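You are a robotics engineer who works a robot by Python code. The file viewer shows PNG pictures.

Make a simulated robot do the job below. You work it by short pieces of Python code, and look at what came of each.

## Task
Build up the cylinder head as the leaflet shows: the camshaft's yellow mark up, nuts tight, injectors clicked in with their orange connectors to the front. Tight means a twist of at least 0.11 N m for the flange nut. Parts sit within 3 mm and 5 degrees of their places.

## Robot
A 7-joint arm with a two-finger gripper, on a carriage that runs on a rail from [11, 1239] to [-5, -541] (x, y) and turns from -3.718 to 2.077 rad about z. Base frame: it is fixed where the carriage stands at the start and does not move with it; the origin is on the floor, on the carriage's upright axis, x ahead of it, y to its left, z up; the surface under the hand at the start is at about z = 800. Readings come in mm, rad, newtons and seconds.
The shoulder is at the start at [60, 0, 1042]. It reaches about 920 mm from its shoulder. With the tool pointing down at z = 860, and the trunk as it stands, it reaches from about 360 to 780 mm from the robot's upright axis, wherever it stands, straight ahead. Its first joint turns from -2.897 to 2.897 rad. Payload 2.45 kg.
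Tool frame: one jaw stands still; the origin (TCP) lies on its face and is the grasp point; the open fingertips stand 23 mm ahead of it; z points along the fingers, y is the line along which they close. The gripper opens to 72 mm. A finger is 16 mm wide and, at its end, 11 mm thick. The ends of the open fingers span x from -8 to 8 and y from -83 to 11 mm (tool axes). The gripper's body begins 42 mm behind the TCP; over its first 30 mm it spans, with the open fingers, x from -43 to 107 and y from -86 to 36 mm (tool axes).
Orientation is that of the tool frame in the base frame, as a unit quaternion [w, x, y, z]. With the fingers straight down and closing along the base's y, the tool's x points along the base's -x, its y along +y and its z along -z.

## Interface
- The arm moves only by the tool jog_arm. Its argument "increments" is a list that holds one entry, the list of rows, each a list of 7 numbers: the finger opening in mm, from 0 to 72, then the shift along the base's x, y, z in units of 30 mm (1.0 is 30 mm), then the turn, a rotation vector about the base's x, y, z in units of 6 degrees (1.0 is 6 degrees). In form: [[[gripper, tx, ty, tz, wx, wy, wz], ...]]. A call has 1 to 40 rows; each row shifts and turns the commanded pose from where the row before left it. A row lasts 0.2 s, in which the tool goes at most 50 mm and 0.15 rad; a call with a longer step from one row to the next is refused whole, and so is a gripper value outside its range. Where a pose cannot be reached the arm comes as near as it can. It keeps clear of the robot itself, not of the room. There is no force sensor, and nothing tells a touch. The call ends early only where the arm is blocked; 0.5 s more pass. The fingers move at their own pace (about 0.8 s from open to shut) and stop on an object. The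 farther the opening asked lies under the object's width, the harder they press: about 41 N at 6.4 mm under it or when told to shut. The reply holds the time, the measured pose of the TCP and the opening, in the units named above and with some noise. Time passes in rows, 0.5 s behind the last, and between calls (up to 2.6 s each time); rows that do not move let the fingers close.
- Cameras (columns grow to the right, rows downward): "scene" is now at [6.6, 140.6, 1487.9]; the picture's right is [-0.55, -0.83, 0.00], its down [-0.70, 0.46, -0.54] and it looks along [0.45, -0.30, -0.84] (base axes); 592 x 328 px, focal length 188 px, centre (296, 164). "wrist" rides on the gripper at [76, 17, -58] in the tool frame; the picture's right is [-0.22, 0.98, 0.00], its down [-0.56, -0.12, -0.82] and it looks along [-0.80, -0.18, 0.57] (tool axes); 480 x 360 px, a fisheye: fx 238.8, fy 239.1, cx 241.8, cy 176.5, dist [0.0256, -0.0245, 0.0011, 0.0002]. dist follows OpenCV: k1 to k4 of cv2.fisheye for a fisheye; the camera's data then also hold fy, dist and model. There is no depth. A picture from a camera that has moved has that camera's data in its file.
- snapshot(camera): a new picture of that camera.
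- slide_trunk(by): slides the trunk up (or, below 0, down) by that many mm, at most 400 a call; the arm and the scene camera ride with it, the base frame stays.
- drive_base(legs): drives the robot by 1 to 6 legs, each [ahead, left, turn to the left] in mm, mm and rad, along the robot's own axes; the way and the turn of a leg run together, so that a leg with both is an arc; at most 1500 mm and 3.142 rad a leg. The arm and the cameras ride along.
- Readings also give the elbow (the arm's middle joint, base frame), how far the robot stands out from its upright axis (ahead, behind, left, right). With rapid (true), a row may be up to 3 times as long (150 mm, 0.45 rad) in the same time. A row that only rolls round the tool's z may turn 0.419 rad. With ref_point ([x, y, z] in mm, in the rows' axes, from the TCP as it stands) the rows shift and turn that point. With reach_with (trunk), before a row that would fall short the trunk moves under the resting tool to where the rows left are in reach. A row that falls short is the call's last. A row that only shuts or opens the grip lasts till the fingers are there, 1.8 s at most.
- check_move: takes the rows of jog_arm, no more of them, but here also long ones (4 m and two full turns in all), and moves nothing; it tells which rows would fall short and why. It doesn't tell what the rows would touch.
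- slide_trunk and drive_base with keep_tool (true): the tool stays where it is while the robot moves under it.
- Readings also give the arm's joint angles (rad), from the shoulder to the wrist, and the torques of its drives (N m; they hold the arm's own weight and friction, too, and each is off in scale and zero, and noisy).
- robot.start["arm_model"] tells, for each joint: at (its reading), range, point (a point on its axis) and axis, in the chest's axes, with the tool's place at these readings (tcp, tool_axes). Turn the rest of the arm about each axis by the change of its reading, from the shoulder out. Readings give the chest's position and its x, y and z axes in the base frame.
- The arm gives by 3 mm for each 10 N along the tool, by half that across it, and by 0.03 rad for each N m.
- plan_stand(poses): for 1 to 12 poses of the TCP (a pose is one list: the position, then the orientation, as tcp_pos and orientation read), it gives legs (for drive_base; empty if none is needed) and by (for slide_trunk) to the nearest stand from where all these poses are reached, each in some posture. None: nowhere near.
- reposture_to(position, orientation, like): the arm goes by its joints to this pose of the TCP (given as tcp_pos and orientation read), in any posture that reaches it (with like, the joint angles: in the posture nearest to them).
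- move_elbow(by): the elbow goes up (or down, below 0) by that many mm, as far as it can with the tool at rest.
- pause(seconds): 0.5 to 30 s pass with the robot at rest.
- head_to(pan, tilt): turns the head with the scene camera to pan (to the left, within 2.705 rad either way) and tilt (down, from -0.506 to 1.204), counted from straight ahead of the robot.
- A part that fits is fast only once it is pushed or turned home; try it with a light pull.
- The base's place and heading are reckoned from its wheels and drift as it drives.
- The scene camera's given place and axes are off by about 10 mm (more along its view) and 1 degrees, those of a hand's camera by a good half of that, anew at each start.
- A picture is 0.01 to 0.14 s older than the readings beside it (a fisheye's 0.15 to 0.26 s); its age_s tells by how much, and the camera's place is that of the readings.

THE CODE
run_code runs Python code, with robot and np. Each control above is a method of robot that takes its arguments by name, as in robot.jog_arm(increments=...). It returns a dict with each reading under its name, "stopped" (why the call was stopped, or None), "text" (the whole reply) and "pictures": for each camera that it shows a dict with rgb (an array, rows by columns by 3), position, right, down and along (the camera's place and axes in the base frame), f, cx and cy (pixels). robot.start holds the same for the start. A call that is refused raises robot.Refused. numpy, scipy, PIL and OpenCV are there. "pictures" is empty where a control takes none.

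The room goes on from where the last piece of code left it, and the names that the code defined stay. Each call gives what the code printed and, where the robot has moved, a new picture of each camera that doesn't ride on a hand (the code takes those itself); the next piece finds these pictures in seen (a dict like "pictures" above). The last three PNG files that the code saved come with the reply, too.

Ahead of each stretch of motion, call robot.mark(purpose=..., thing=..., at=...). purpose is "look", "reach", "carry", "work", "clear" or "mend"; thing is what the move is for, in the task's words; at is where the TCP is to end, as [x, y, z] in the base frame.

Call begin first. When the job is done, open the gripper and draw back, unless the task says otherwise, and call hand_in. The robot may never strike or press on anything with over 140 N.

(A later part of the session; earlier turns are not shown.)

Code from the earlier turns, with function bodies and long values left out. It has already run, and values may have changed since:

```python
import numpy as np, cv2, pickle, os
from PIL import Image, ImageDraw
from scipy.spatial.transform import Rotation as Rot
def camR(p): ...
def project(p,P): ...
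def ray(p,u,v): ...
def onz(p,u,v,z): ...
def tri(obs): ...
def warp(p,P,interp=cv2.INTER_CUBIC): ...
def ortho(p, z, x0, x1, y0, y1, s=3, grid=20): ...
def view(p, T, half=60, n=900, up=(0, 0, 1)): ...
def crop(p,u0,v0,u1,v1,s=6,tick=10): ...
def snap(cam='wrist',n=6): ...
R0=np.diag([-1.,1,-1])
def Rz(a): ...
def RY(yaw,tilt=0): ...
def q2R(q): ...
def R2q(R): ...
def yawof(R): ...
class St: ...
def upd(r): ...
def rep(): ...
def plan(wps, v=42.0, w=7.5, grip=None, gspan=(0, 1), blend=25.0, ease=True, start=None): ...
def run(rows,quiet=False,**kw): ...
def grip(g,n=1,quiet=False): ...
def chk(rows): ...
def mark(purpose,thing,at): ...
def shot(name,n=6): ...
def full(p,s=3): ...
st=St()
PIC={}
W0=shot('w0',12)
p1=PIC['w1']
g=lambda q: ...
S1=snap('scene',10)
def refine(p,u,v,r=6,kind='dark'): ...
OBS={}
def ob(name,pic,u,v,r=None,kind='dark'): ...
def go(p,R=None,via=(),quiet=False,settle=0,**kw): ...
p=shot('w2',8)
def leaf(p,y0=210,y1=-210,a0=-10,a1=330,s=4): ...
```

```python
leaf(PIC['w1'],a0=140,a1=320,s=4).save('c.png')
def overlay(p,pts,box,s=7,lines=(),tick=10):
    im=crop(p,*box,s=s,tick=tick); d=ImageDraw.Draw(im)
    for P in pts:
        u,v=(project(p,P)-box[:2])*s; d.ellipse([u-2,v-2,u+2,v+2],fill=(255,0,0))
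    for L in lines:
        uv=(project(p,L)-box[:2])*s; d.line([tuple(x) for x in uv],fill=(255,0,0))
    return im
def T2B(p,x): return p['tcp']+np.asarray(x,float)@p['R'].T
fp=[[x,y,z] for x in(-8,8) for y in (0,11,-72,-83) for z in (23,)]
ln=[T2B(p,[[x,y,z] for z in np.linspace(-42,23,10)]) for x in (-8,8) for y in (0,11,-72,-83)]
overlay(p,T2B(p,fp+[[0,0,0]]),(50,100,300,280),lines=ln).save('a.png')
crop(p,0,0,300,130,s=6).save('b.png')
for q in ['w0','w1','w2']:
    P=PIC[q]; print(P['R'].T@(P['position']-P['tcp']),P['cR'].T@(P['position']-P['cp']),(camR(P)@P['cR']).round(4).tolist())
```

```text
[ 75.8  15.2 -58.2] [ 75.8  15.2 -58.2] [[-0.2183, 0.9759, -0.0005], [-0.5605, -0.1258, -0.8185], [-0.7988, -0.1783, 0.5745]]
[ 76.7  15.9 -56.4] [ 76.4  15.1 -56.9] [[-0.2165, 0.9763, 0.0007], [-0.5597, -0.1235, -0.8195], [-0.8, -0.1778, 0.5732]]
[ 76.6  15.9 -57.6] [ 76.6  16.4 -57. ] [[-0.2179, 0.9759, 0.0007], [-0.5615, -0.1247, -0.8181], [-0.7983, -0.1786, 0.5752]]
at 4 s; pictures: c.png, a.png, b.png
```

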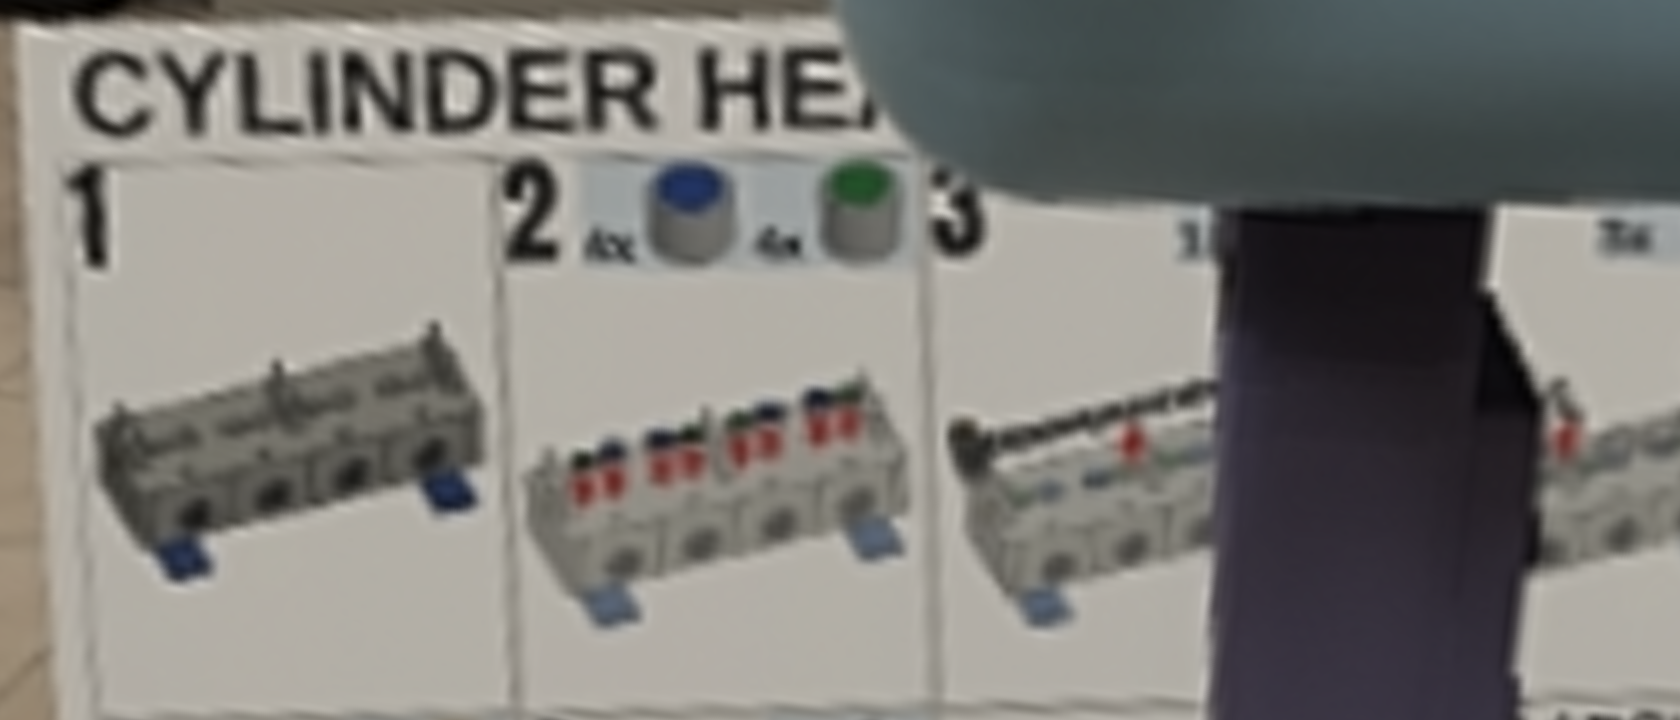

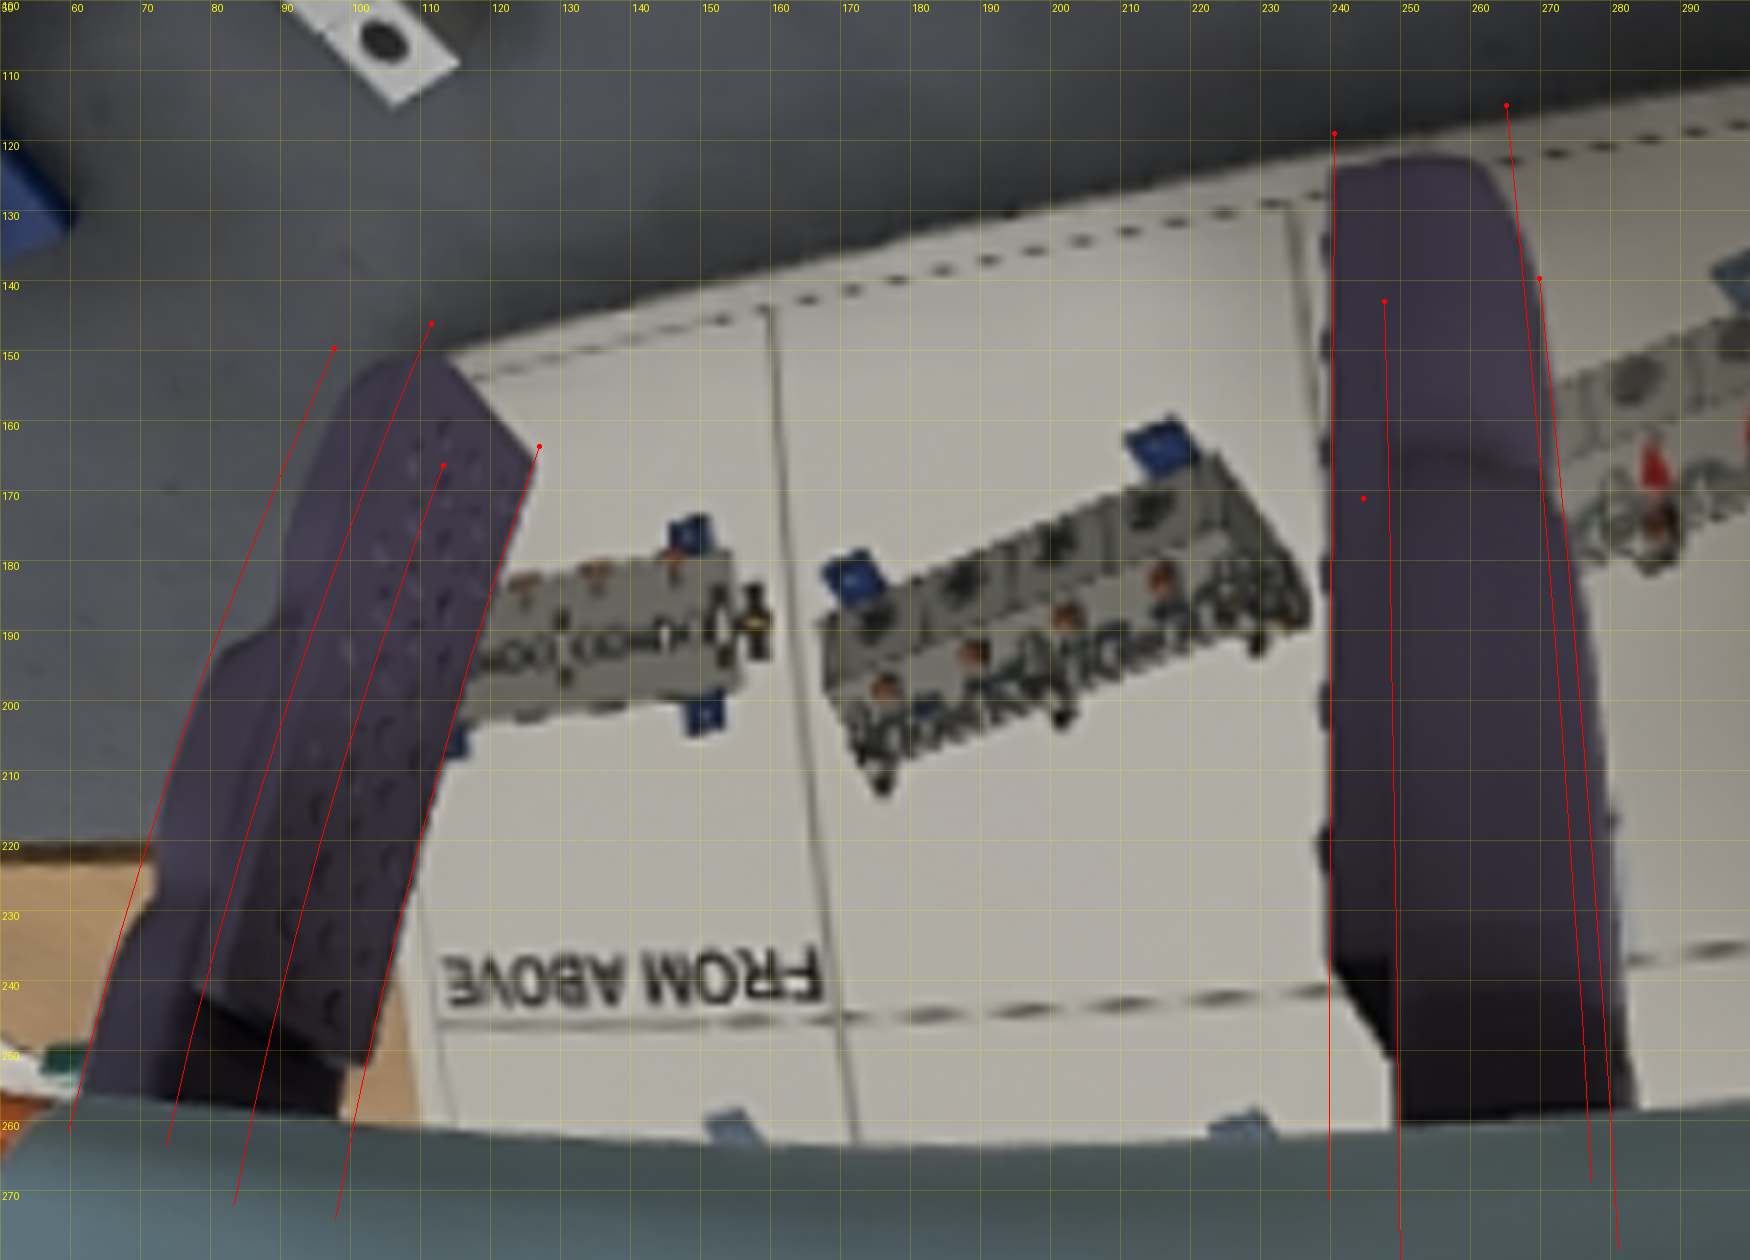

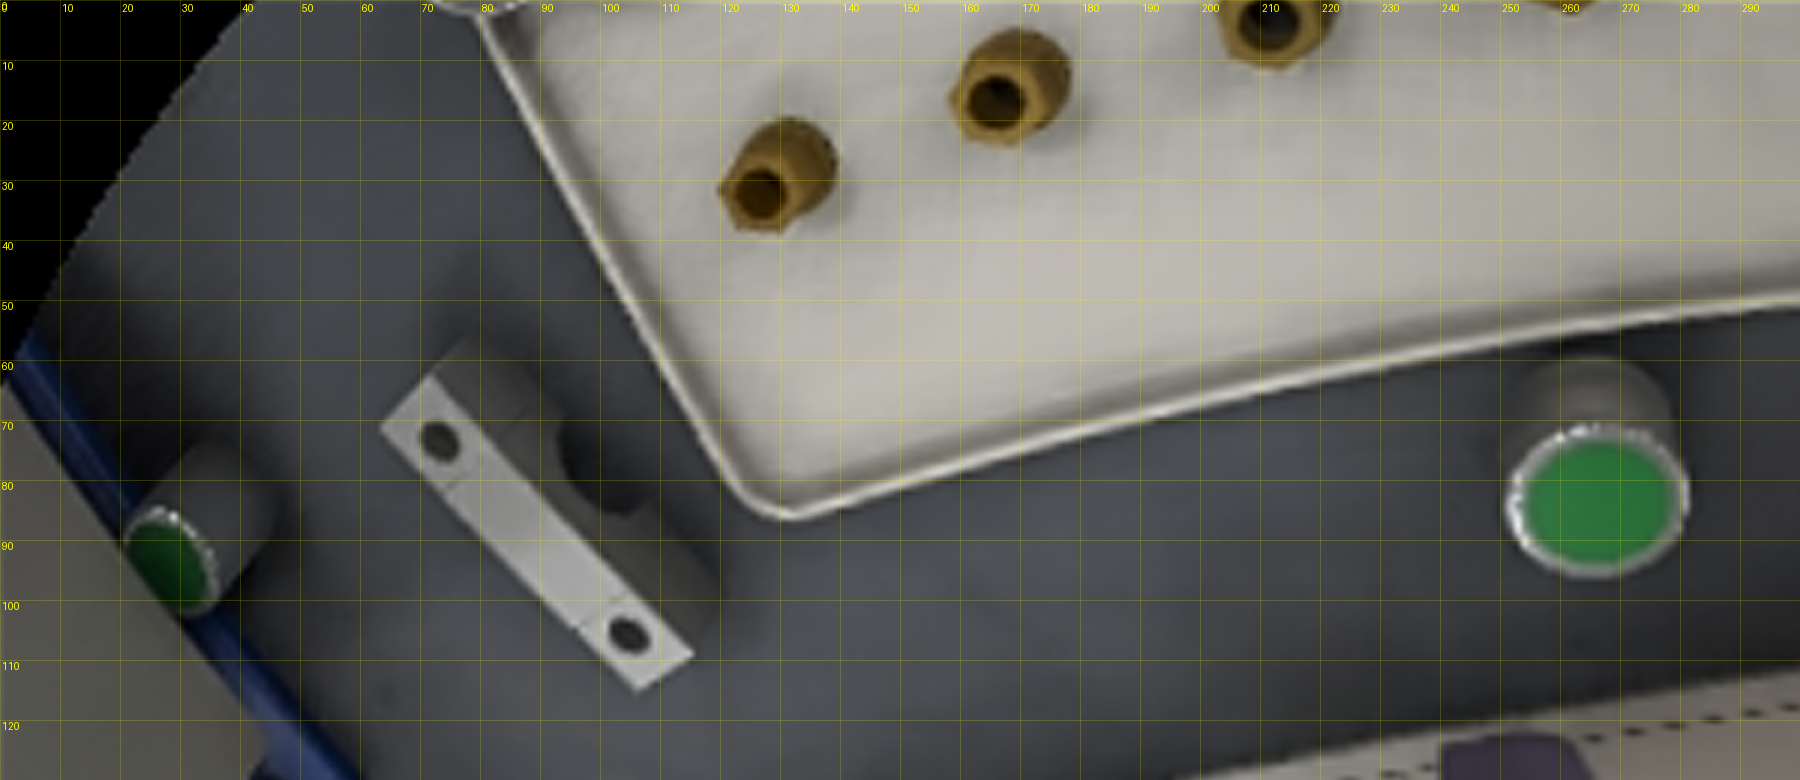

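```python
h3=r'''
from scipy.optimize import least_squares
from scipy.ndimage import map_coordinates, gaussian_filter1d
from scipy.sparse import lil_matrix
def chan(p,kind):
    im=np.asarray(p['rgb'],float)
    return {'dark':-im.mean(-1),'bright':im.mean(-1),'green':im[...,1]-im[...,0],'blue':im[...,2]-im[...,0],'gold':im[...,0]-im[...,2],'orange':im[...,0]-im[...,2]}[kind]
def samp(p,I,P):
    uv=project(p,P); return map_coordinates(I,[uv[...,1],uv[...,0]],order=3,mode='nearest'),uv
def circ(p,C,r,kind='dark',sr=3.,ang=None,ax=None,fixr=False,it=3,minc=0.3):
    # fit a circle (inside is "kind") in the plane through C; ang: list of (a0,a1) in degrees
    I=chan(p,kind); C=np.array(C,float); e1,e2=(np.array([1.,0,0]),np.array([0,1.,0])) if ax is None else ax
    A=np.radians(np.arange(0,360,5.) if ang is None else np.concatenate([np.arange(a,b,3.) for a,b in ang]))
    D=np.cos(A)[:,None]*e1+np.sin(A)[:,None]*e2; r0=r
    for k in range(it):
        s=min(sr if k==0 else max(sr*0.6,1.2),r*0.8); t=np.linspace(r-s,r+s,61)
        val,uv=samp(p,I,C+D[:,None,:]*t[None,:,None])
        gr=-gaussian_filter1d(val,2,axis=1,order=1); j=gr[:,2:-2].argmax(1)+2; gm=gr[np.arange(len(A)),j]
        ok=(gm>minc*np.percentile(gm,75))&(j>2)&(j<58)&(uv[:,:,1].min(1)>0.5)&(uv[:,:,0].min(1)>0.5)&(uv[:,:,0].max(1)<479)
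        if ok.sum()<8: return None
        rr=t[j]; xy=np.stack([np.cos(A)*rr,np.sin(A)*rr],1)[ok]
        f=(lambda x: np.hypot(xy[:,0]-x[0],xy[:,1]-x[1])-(r0 if fixr else x[2]))
        so=least_squares(f,[0,0,r],loss='cauchy',f_scale=0.25)
        C=C+so.x[0]*e1+so.x[1]*e2; r=r0 if fixr else so.x[2]
    return C,float(r),float(np.median(abs(so.fun))),float(ok.mean())
def nomT(p):
    # tool pose estimate from the readings
    Rc=camR(p).T if 'raw' not in p else p['raw'][1]; pc=p['position'] if 'raw' not in p else p['raw'][0]
    Rt=Rc@HE0R.T; pt=pc-Rt@HE0p
    d=Rot.from_matrix(p['R']@Rt.T).as_rotvec(); R=Rot.from_rotvec(d*0.3).as_matrix()@Rt
    return (pt+p['tcp'])/2,R
def standT(s):
    x=STAND.get(s,np.zeros(6)); c=STANDC.get(s,np.zeros(3)); R=Rot.from_rotvec(np.radians(x[3:])).as_matrix()
    return R,c-R@c+x[:3]
def setcam(p):
    if 'raw' not in p: p['raw']=(np.array(p['position']),camR(p).T); p['nom']=nomT(p)
    t,R=p['nom']; d=p.get('d',np.zeros(6)); t=t+d[:3]; R=Rot.from_rotvec(np.radians(d[3:])).as_matrix()@R
    Rs,ts=standT(p['stand']); t=Rs@t+ts; R=Rs@R
    p['T']=(t,R); hp=HE0p+HE[:3]; hR=Rot.from_rotvec(np.radians(HE[3:])).as_matrix()@HE0R
    Rc=R@hR; p['position']=t+R@hp; p['right'],p['down'],p['along']=Rc.T
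def toolcam(p):
    q=dict(p); hR=Rot.from_rotvec(np.radians(HE[3:])).as_matrix()@HE0R
    q['position']=HE0p+HE[:3]; q['right'],q['down'],q['along']=hR.T; return q
def T2B(p,x): return p['T'][0]+np.asarray(x,float)@p['T'][1].T
def B2T(p,x): return (np.asarray(x,float)-p['T'][0])@p['T'][1]
def obc(name,pic,C,r,kind,show=True,**kw):
    p=PIC[pic]; o=circ(p,C,r,kind,**kw)
    if o is None: print(name,pic,'no fit'); return None
    OBS.setdefault(name,{})[pic]=tuple(project(p,o[0]))
    if show: print(name,pic,o[0],'r %.2f res %.2f ok %.2f'%o[1:])
    if name not in LM: LM[name]=o[0].copy()
    return o
def BA(fixHE=False,verbose=True,sp=0.4,sa=0.07):
    names=[n for n in OBS if len(OBS[n])>=2 or n in ZP]
    pics=sorted({q for n in names for q in OBS[n]}); stands=sorted({PIC[q]['stand'] for q in pics}-{0})
    for n in names:
        if n not in LM: LM[n]=tri([(PIC[q],*uv) for q,uv in OBS[n].items()])[0]
    li={n:i for i,n in enumerate(names)}; zg=sorted({ZP[n] for n in names if n in ZP})
    o1=6; o2=o1+6*len(stands); o3=o2+6*len(pics); o4=o3+3*len(names)
    x0=np.concatenate([HE]+[STAND.get(s,np.zeros(6)) for s in stands]+[PIC[q].get('d',np.zeros(6)) for q in pics]+[LM[n] for n in names]+[[np.mean([LM[n][2] for n in names if ZP.get(n)==z]) for z in zg]])
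    per={q:([li[n] for n in names if q in OBS[n]],np.array([OBS[n][q] for n in names if q in OBS[n]]),np.array([SIG.get(n,0.25) for n in names if q in OBS[n]])) for q in pics}
    HEs=HE.copy()
    def f(x):
        HE[:]=x[:6]; r=[(x[:6]-HEs)/1e-3 if fixHE else x[:6]/[4,4,4,.5,.5,.5]]
        for i,s in enumerate(stands): STAND[s]=x[o1+6*i:o1+6*i+6].copy(); r.append(STAND[s]/[8,8,.5,.05,.05,.7])
        L=x[o3:o4].reshape(-1,3)
        for i,q in enumerate(pics):
            p=PIC[q]; p['d']=x[o2+6*i:o2+6*i+6].copy(); setcam(p); r.append(p['d']/[sp,sp,sp,sa,sa,sa])
            ix,uv,sg=per[q]; e=((project(p,L[ix])-uv)/sg[:,None]).ravel(); r.append(e/np.sqrt(np.sqrt(1+(e/2)**2)))
        tc=toolcam(PIC[pics[0]])
        for X,uv,sg in TOBS: r.append((project(tc,X)-uv)/sg)
        r.append([(L[li[n],2]-x[o4+zg.index(ZP[n])])/0.1 for n in names if n in ZP])
        return np.concatenate(r)
    so=least_squares(f,x0,method='lm' if len(x0)<150 else 'trf',max_nfev=None if len(x0)<150 else 12); f(so.x)
    for n in names: LM[n]=so.x[o3+3*li[n]:o3+3*li[n]+3].copy()
    for q in PIC: setcam(PIC[q])
    if verbose:
        cov=np.linalg.pinv(so.jac.T@so.jac); print('HE',HE,'sd',np.sqrt(np.diag(cov)[:6]),'cost',2*so.cost,'n',len(so.fun)-len(x0))
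        for s in stands: print('stand',s,STAND[s])
        for n in names:
            if verbose is True or n in verbose: print(' ',n,LM[n],np.round([np.linalg.norm(project(PIC[q],LM[n])-uv) for q,uv in OBS[n].items()],1))
def shot(name,n=6):
    p=snap('wrist',n); p['tcp']=st.pos.copy(); p['R']=st.R.copy(); p['cp']=st.cp.copy(); p['cR']=st.cR.copy(); p['w']=st.w; p['stand']=st.stand; p['q']=st.q.copy(); p['name']=name
    PIC[name]=p; setcam(p); pickle.dump(p,open('pic_%s.pkl'%name,'wb')); return p
'''
open('h3.py','w').write(h3); exec(h3)
del PIC['w1b']
HE0p=np.array([76.3,16,-57.6]); M=np.mean([(camR(PIC[q])@PIC[q]['cR']).T for q in PIC],0); U,_,Vt=np.linalg.svd(M); HE0R=U@Vt
HE=np.zeros(6); STAND={}; STANDC={}; LM={}; ZP={}; SIG={}; OBS={}
TOBS=[(np.array([8.,0,23]),np.array([240.3,123.5]),1.5),(np.array([8.,-72,23]),np.array([112.5,150.2]),1.5),(np.array([-8.,-72,23]),np.array([126.8,166.5]),1.5)]
for q in PIC: setcam(PIC[q])
guess={'G2':([532.9,-219.4,825],12,'green','w0 w1'),'G4':([723,20,823],12,'green','w0 w1 w2'),'B1':([572.4,-103.4,828],14,'blue','w0 w1'),
'cCa':([649.5,-170.6,818],4,'dark','w0 w1 w2'),'cCb':([702.4,-159.3,818],4,'dark','w0 w1 w2'),'N1':([636.8,-91.7,814],3.5,'dark','w0 w1 w2'),'N2':([637,-52,814],3.5,'dark','w0 w1 w2'),
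'i1':([566.7,-320.4,914.5],7.5,'dark','w0 w1'),'i2':([565.3,-420,914.5],7.5,'dark','w0 w1'),'i3':([564.2,-520,914.5],7.5,'dark','w0 w1'),'b3':([621,-401,914.5],17,'dark','w0 w1'),'b4':([620,-440,914.5],15,'dark','w0 w1')}
for n,(C,r,k,qs) in guess.items():
    for q in qs.split(): obc(n,q,C,r,k,sr=4)
for n in ['i1','i2','i3','b3','b4']: ZP[n]='deck'
BA()
```

```text
G2 w0 [ 533.23 -219.35  825.  ] r 10.95 res 0.08 ok 1.00
G2 w1 [ 532.42 -219.38  825.  ] r 11.14 res 0.07 ok 1.00
G4 w0 [722.97  20.04 823.  ] r 10.79 res 0.15 ok 1.00
G4 w1 [721.33  19.7  823.  ] r 10.93 res 0.16 ok 1.00
G4 w2 [720.68  21.8  823.  ] r 11.37 res 0.07 ok 1.00
B1 w0 [ 573.63 -103.01  828.  ] r 13.14 res 0.07 ok 1.00
B1 w1 [ 572.34 -103.18  828.  ] r 13.31 res 0.08 ok 1.00
cCa w0 [ 649.87 -170.28  818.  ] r 4.10 res 0.15 ok 1.00
cCa w1 [ 649.12 -170.75  818.  ] r 4.25 res 0.09 ok 1.00
cCa w2 [ 648.6  -167.17  818.  ] r 4.39 res 0.08 ok 1.00
cCb w0 [ 703.22 -158.83  818.  ] r 3.99 res 0.32 ok 1.00
cCb w1 [ 702.25 -159.25  818.  ] r 4.33 res 0.08 ok 1.00
cCb w2 [ 701.56 -156.27  818.  ] r 4.37 res 0.17 ok 1.00
N1 w0 [638.44 -90.92 814.  ] r 4.95 res 0.37 ok 1.00
N1 w1 [636.33 -90.97 814.  ] r 4.21 res 0.17 ok 1.00
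N1 w2 [635.61 -89.61 814.  ] r 5.75 res 0.35 ok 1.00
N2 w0 [638.3  -49.29 814.  ] r 4.80 res 0.25 ok 1.00
N2 w1 [637.92 -50.3  814.  ] r 4.64 res 0.42 ok 1.00
N2 w2 [635.89 -48.04 814.  ] r 4.25 res 0.07 ok 1.00
i1 w0 [ 567.1  -320.46  914.5 ] r 7.01 res 0.20 ok 1.00
i1 w1 [ 566.16 -319.85  914.5 ] r 7.10 res 0.08 ok 1.00
i2 w0 [ 565.95 -420.28  914.5 ] r 6.98 res 0.20 ok 1.00
i2 w1 [ 565.08 -420.24  914.5 ] r 7.04 res 0.15 ok 1.00
i3 w0 [ 564.59 -520.33  914.5 ] r 6.95 res 0.17 ok 1.00
i3 w1 [ 564.18 -521.31  914.5 ] r 7.03 res 0.24 ok 1.00
b3 w0 [ 621.9  -401.83  914.5 ] r 16.48 res 0.22 ok 1.00
b3 w1 [ 621.41 -402.31  914.5 ] r 16.44 res 0.17 ok 1.00
b4 w0 [ 621.65 -440.26  914.5 ] r 14.43 res 0.16 ok 1.00
b4 w1 [ 621.35 -440.5   914.5 ] r 14.36 res 0.30 ok 0.89
HE [ 2.2  -0.17  0.4  -0.2   0.23 -0.28] sd [1.19 0.85 1.24 0.24 0.24 0.24] cost 12.15656824627205 n 32
  G2 [ 529.93 -217.74  822.92] [0. 0.]
  G4 [718.03  22.71 821.57] [0.  0.1 0. ]
  B1 [ 569.22 -101.1   826.95] [0.1 0. ]
  cCa [ 646.95 -168.27  815.1 ] [0.2 0.2 0. ]
  cCb [ 699.95 -156.46  815.48] [0.1 0.1 0.1]
  N1 [632.96 -88.69 813.69] [0.2 0.3 0.1]
  N2 [633.27 -47.47 813.55] [0.1 0.5 0.2]
  i1 [ 564.98 -319.32  911.52] [0.1 0.1]
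  i2 [ 564.18 -419.43  911.52] [0.1 0. ]
  i3 [ 563.39 -519.7   911.52] [0.1 0.1]
  b3 [ 620.29 -400.71  911.52] [0.1 0.1]
  b4 [ 620.26 -439.02  911.51] [0.1 0.1]
at 4 s; pictures: none, as the robot has not moved
```

```python
mark('reach','green tappet',[718,39,862])
go([718,39,862],R0,grip=42,settle=2)
p=shot('w3')
obc('G4','w3',LM['G4'],11.3,'green')
obc('cCb','w3',LM['cCb'],4.3,'dark')
ZP['cCa']=ZP['cCb']='capC'
BA(verbose=['G4','cCb'])
full(p).save('a.png')
def ring(C,r,n=48): 
    a=np.linspace(0,2*np.pi,n); return np.asarray(C,float)+np.stack([r*np.cos(a),r*np.sin(a),0*a],1)
C=LM['G4']
overlay(p,[C],(150,40,290,180),s=9,lines=[ring(C,11.3),ring(C-[0,0,1],14),ring(C-[0,0,26],14)]).save('b.png')
```

```text
t 5.5 pos [717.8  38.  860.3] err [-0.2 -1.  -1.7] yaw -0.0 rerr [0. 0. 0.] w 42.0 
  q [ 0.08  1.09  0.29  1.13 -0.62  1.13 -0.07] tau [  0.12 -29.93   2.39  -7.18  -0.14   0.     0.04] stop None
G4 w3 [720.89  24.97 821.57] r 11.68 res 0.75 ok 0.90
cCb w3 [ 699.4  -160.94  815.48] r 4.58 res 0.23 ok 1.00
HE [ 2.79 -0.73  0.17 -0.48  0.05 -0.47] sd [1.15 0.84 1.22 0.24 0.18 0.22] cost 59.6019994723275 n 37
  G4 [719.    25.17 822.98] [0.1 0.4 1.7 0.4]
  cCb [ 699.48 -154.18  816.99] [0.2 0.3 0.3 1.5]
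at 6 s; pictures: scene, a.png, b.png
```

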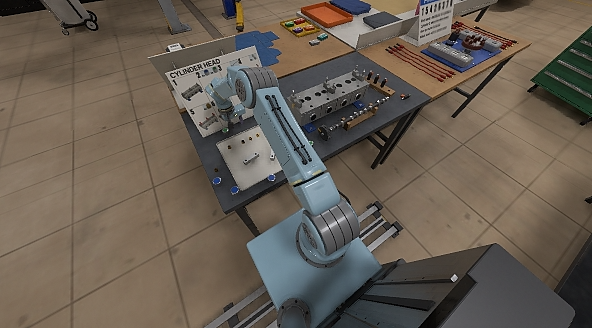

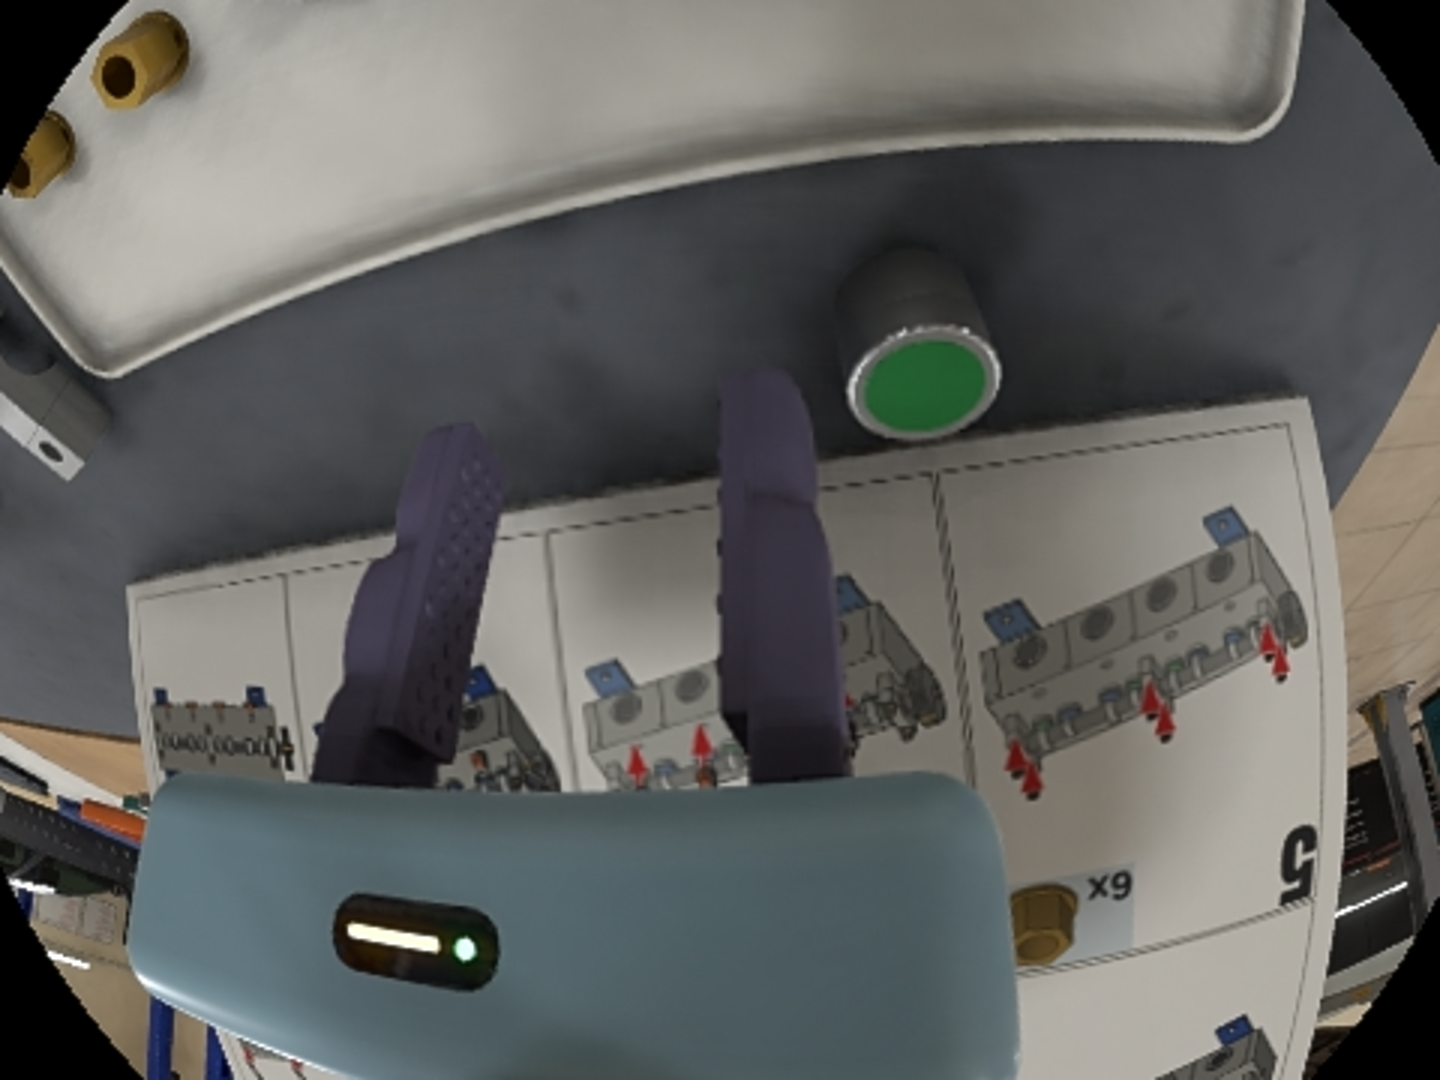

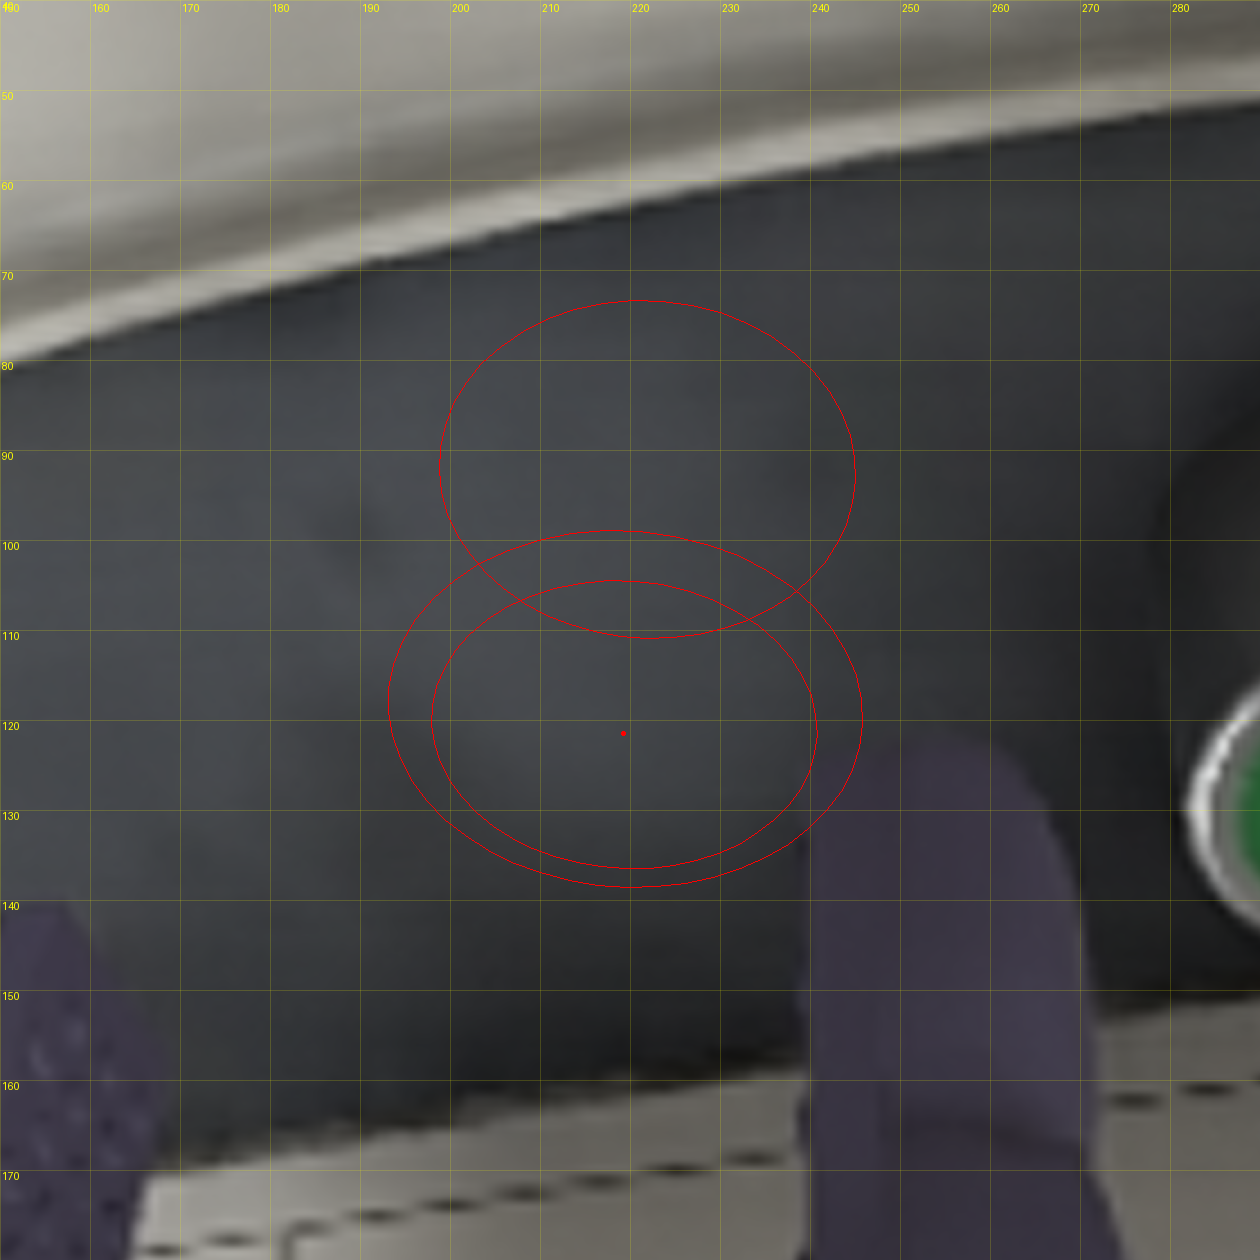

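```python
del OBS['G4']['w3']
obc('G4b','w3',onz(p,308,128,821.6),11.3,'green')
obc('N2','w3',onz(p,39.5,25.5,813.6),4.2,'dark')
BA(verbose=['G4','cCb','N2'])
print(circ(p,LM['G4b'],11.3,'green'))
S2=snap('scene',8)
im=Image.new('RGB',(1800,900))
im.paste(crop(S1,195,100,305,205,s=8),(0,0)); im.paste(crop(S2,195,100,305,205,s=8),(900,0)); im.save('a.png')
im=Image.new('RGB',(1400,1000))
im.paste(ortho(PIC['w2'],796,640,800,-200,150,s=3),(0,0)); im.paste(ortho(p,796,640,800,-200,150,s=3),(0,500)); im.save('b.png')
```

```text
G4b w3 [735.54  71.85 821.6 ] r 11.74 res 0.06 ok 1.00
N2 w3 [632.25 -48.62 813.6 ] r 4.27 res 0.07 ok 1.00
HE [ 2.18 -0.32  0.17 -0.32  0.28 -0.28] sd [1.15 0.82 1.21 0.21 0.18 0.22] cost 20.51873680050952 n 37
  G4 [716.21  22.63 823.83] [0.  0.1 0. ]
  cCb [ 698.47 -155.59  816.99] [0.1 0.1 0.2 0.3]
  N2 [632.47 -47.1  814.79] [0.2 0.5 0.1 0. ]
(array([736.04,  72.2 , 821.6 ]), 11.695165167214613, 0.05802809906816275, 1.0)
at 6 s; pictures: a.png, b.png
```

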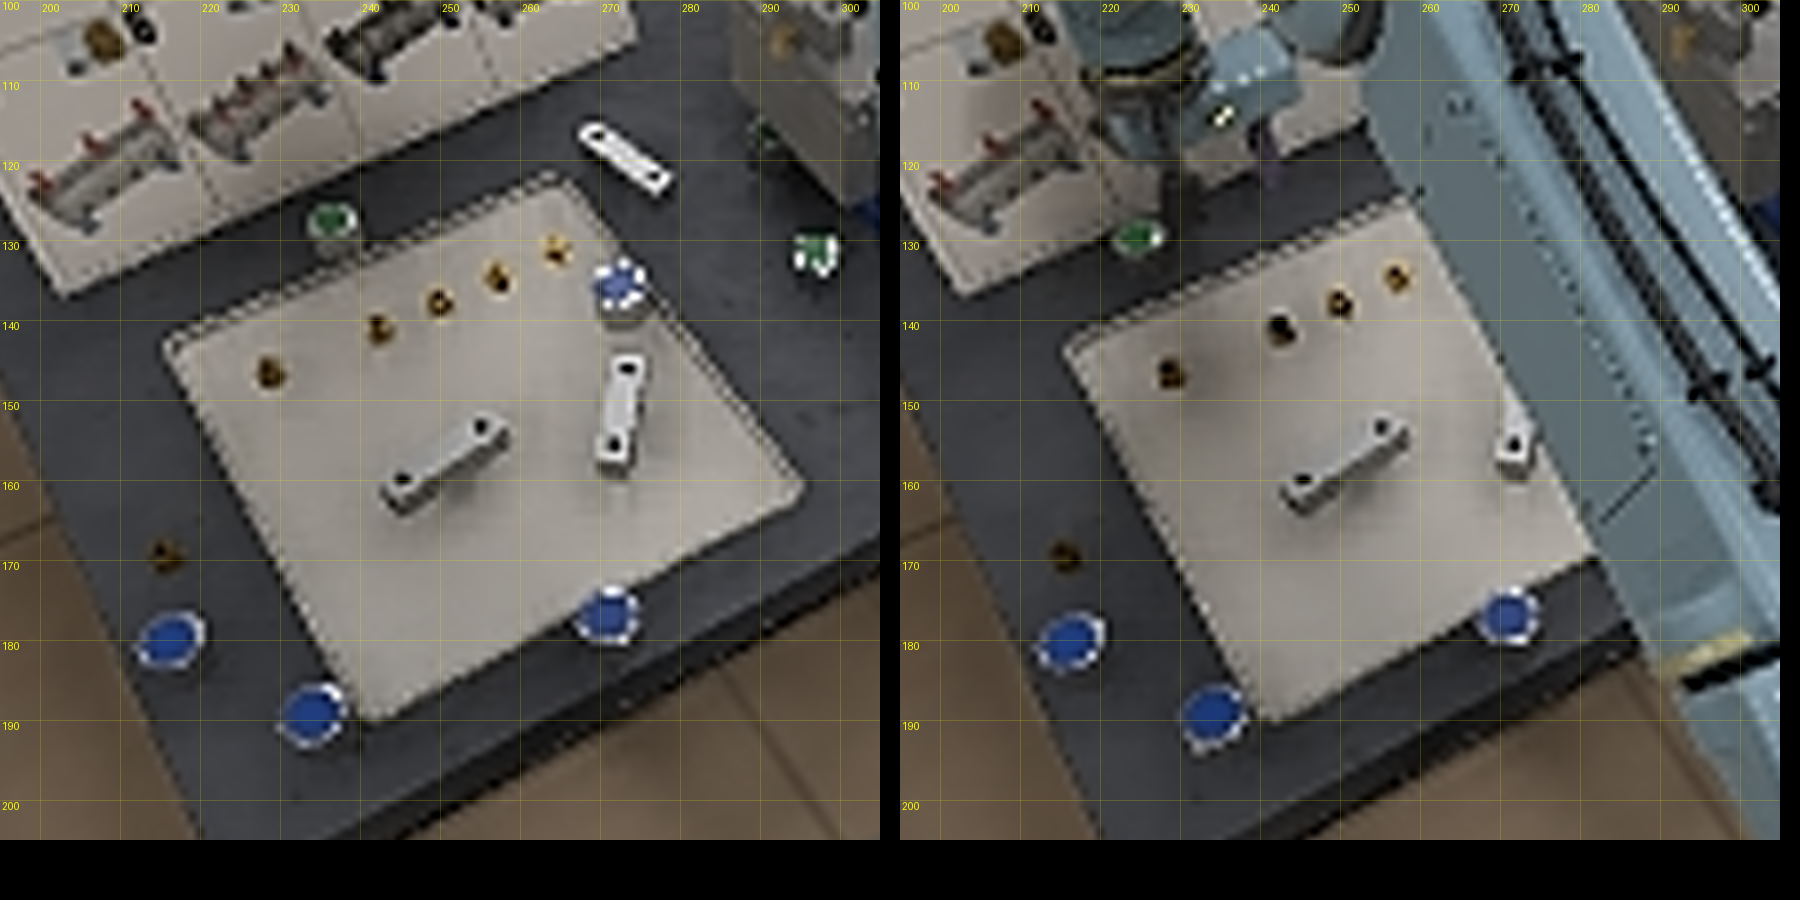

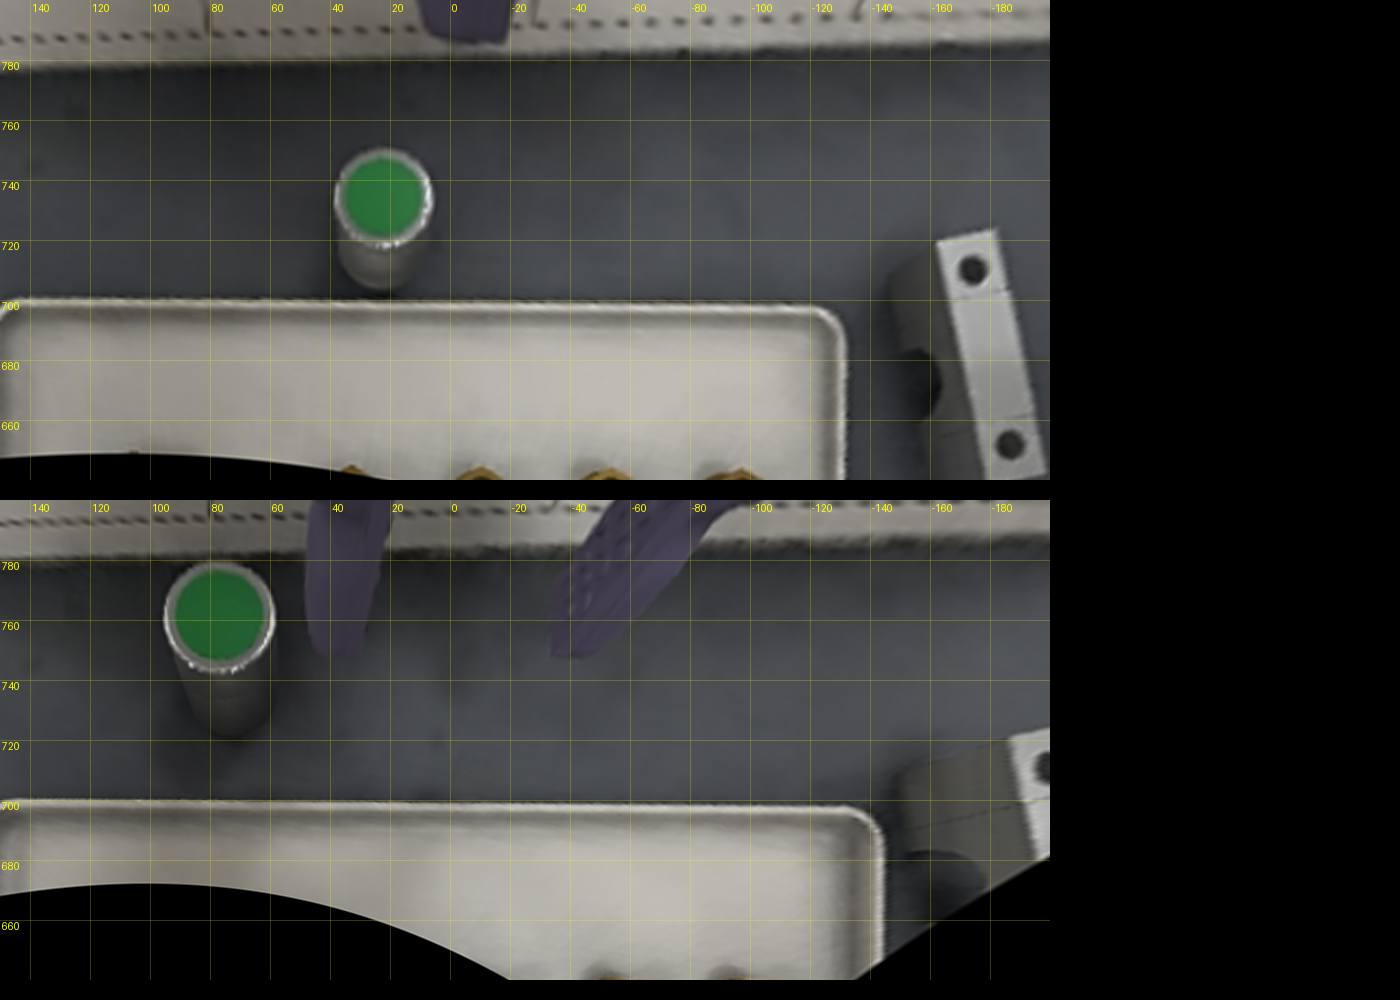

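```python
mark('reach','green tappet',[733.5,88.5,856])
go([733.5,88.5,856],R0,settle=2)
p=shot('w4')
obc('G4b','w4',[733.5,71.7,824.5],11.4,'green',ang=[(110,430)])
ZP['G4']=ZP['G4b']=ZP['G2']='gtop'
BA(verbose=['G4','G4b','G2'])
C=LM['G4b']; print(B2T(p,C))
overlay(p,[C],(150,50,290,190),s=8,lines=[ring(C,11.3),ring(C-[0,0,1],14),ring(C-[0,0,26],14)]).save('b.png')
full(p,2).save('a.png')
```

```text
t 6.6 pos [732.6  87.2 854. ] err [-0.9 -1.3 -2. ] yaw 0.0 rerr [-0.11  0.11  0.  ] w 42.0 
  q [-0.01  1.15  0.27  1.   -0.62  1.21 -0.05] tau [  0.15 -31.05   2.5   -7.63  -0.12   0.02   0.  ] stop None
G4b w4 [732.01  76.05 824.5 ] r 11.07 res 0.13 ok 1.00
HE [ 1.83 -0.17  0.13 -0.25  0.43 -0.21] sd [1.14 0.82 1.2  0.2  0.18 0.21] cost 43.85751272747282 n 40
  G2 [ 530.07 -218.74  819.28] [0.5 0.3]
  G4 [718.62  22.74 819.27] [0.2 0.2 0.1]
  G4b [737.63  73.34 819.24] [0.2 0.2]
[ -4.72 -12.82  35.58]
at 7 s; pictures: scene, b.png, a.png
```

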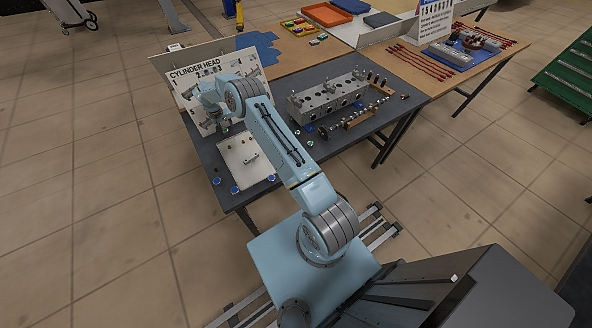

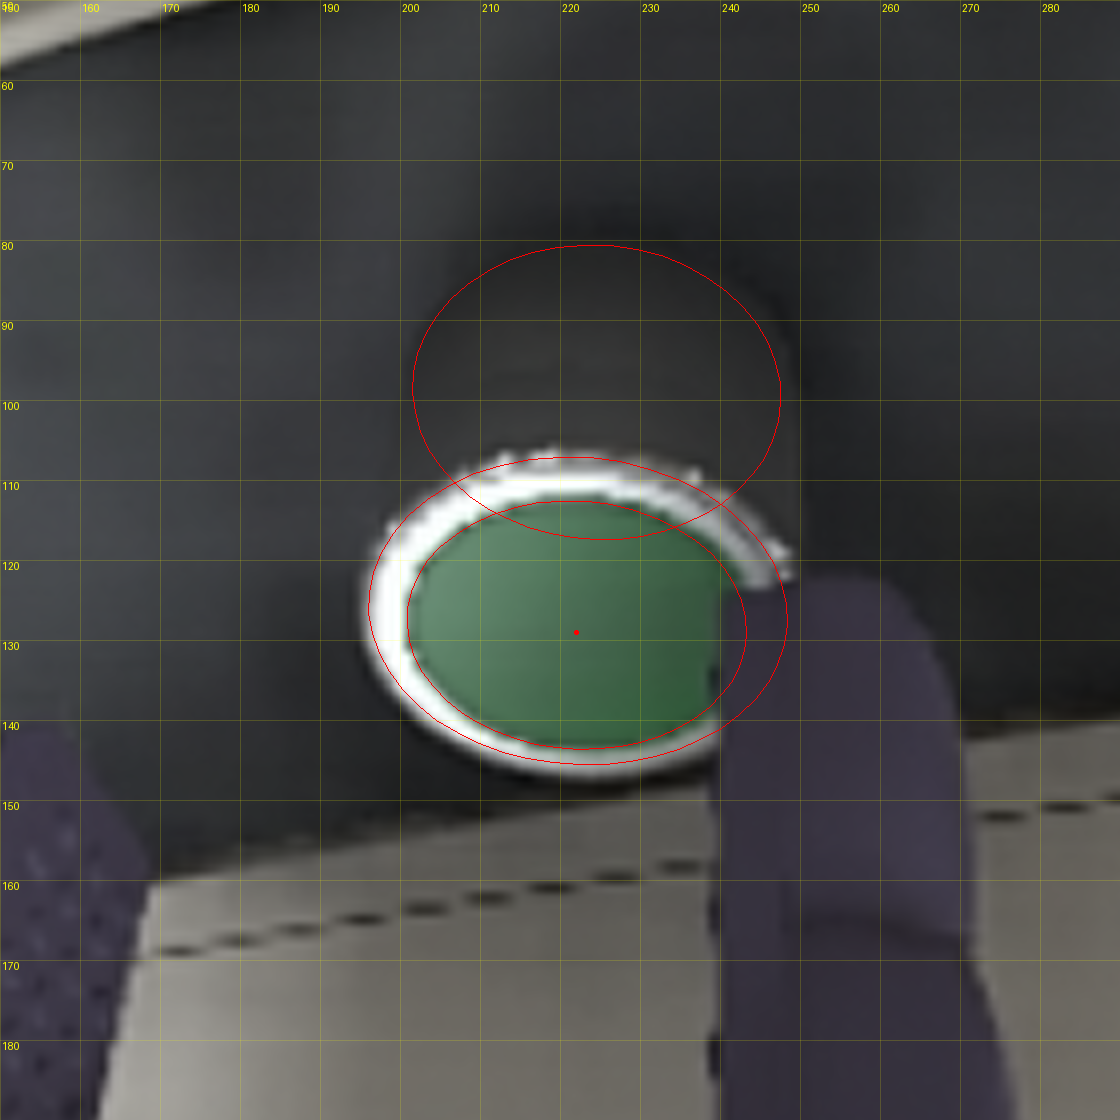

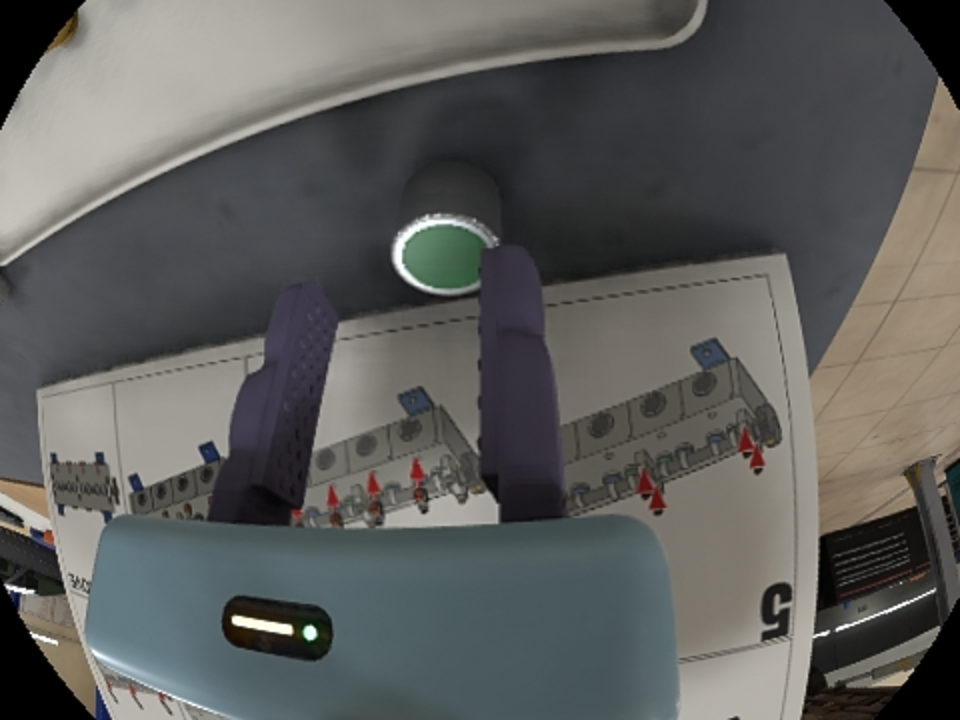

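```python
del OBS['G4b']['w3']
BA(verbose=['G4','G4b','G2','B1','i1'])
C=LM['G4b']; print(B2T(p,C), p['T'][0], p['d'])
print(circ(p,C-[0,0,0.5],14,'bright',ang=[(130,330)],sr=2))
print(circ(PIC['w3'],onz(PIC['w3'],308,128,C[2]-.5),14,'bright',sr=2))
im=crop(p,180,60,270,160,s=10); a=np.asarray(im).astype(float); Image.fromarray((255*(a/255)**0.5).astype(np.uint8)).save('a.png')
```

```text
HE [ 2.17 -0.31  0.18 -0.32  0.28 -0.28] sd [1.15 0.82 1.2  0.2  0.18 0.22] cost 20.521075773700172 n 38
  G2 [ 529.48 -216.85  823.75] [0. 0.]
  G4 [716.26  22.62 823.75] [0.  0.1 0. ]
  B1 [ 568.57 -100.51  828.23] [0. 0.]
  i1 [ 564.7  -318.61  911.54] [0.1 0.1]
  G4b [732.68  75.82 823.75] [0.]
[ -0.13 -11.14  30.5 ] [732.56  87.02 854.24] [-0.  0. -0. -0. -0. -0.]
(array([733.17,  75.3 , 823.25]), 13.009386367521497, 0.15615523778087415, 1.0)
(array([734.12,  71.87, 823.25]), 14.408355569785577, 0.1200251199599851, 0.9027777777777778)
at 7 s; pictures: a.png
```

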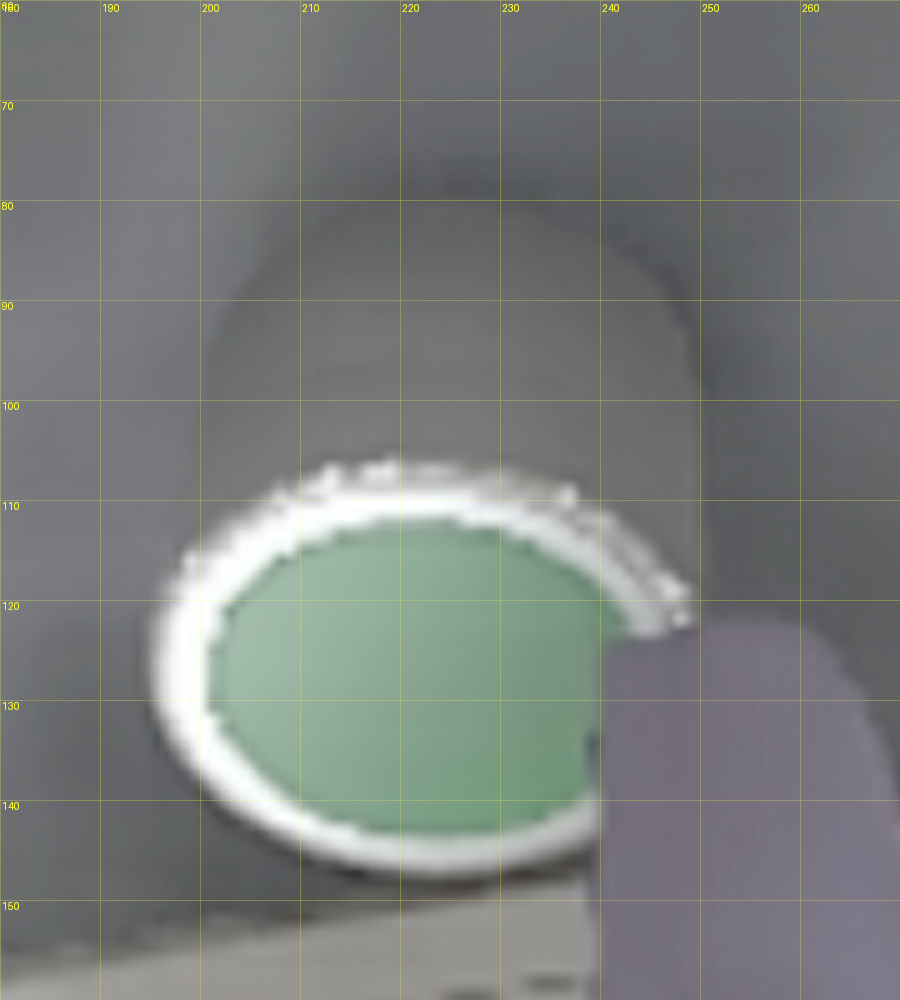

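```python
t=st.cp+[0,5.6,0]
mark('reach','green tappet',t-[0,0,19.5])
rows=plan([(t-[0,0,2],R0),(t-[0,0,19.5],R0)],v=[8,14]); rows+=[[42.,0,0,0,0,0,0],[20.,0,0,0,0,0,0],[20.,0,0,0,0,0,0]]
run(rows)
p=shot('w5'); tc=toolcam(p)
print(circ(tc,[0,-14,11],11.3,'green',ang=[(110,430)]))
crop(p,150,80,290,220,s=7).save('a.png')
```

```text
t 8.8 pos [732.1  92.6 836.3] err [-1.4 -1.5 -0.2] yaw -0.1 rerr [ 0.    0.11 -0.11] w 27.0 
  q [-0.02  1.19  0.27  0.99 -0.62  1.18 -0.03] tau [ -0.29 -30.83   2.17  -7.66  -0.21   0.1    0.01] stop None
(array([ -0.39, -14.83,  11.  ]), 11.209203488573543, 0.06053693148189687, 1.0)
at 9 s; pictures: scene, a.png
```

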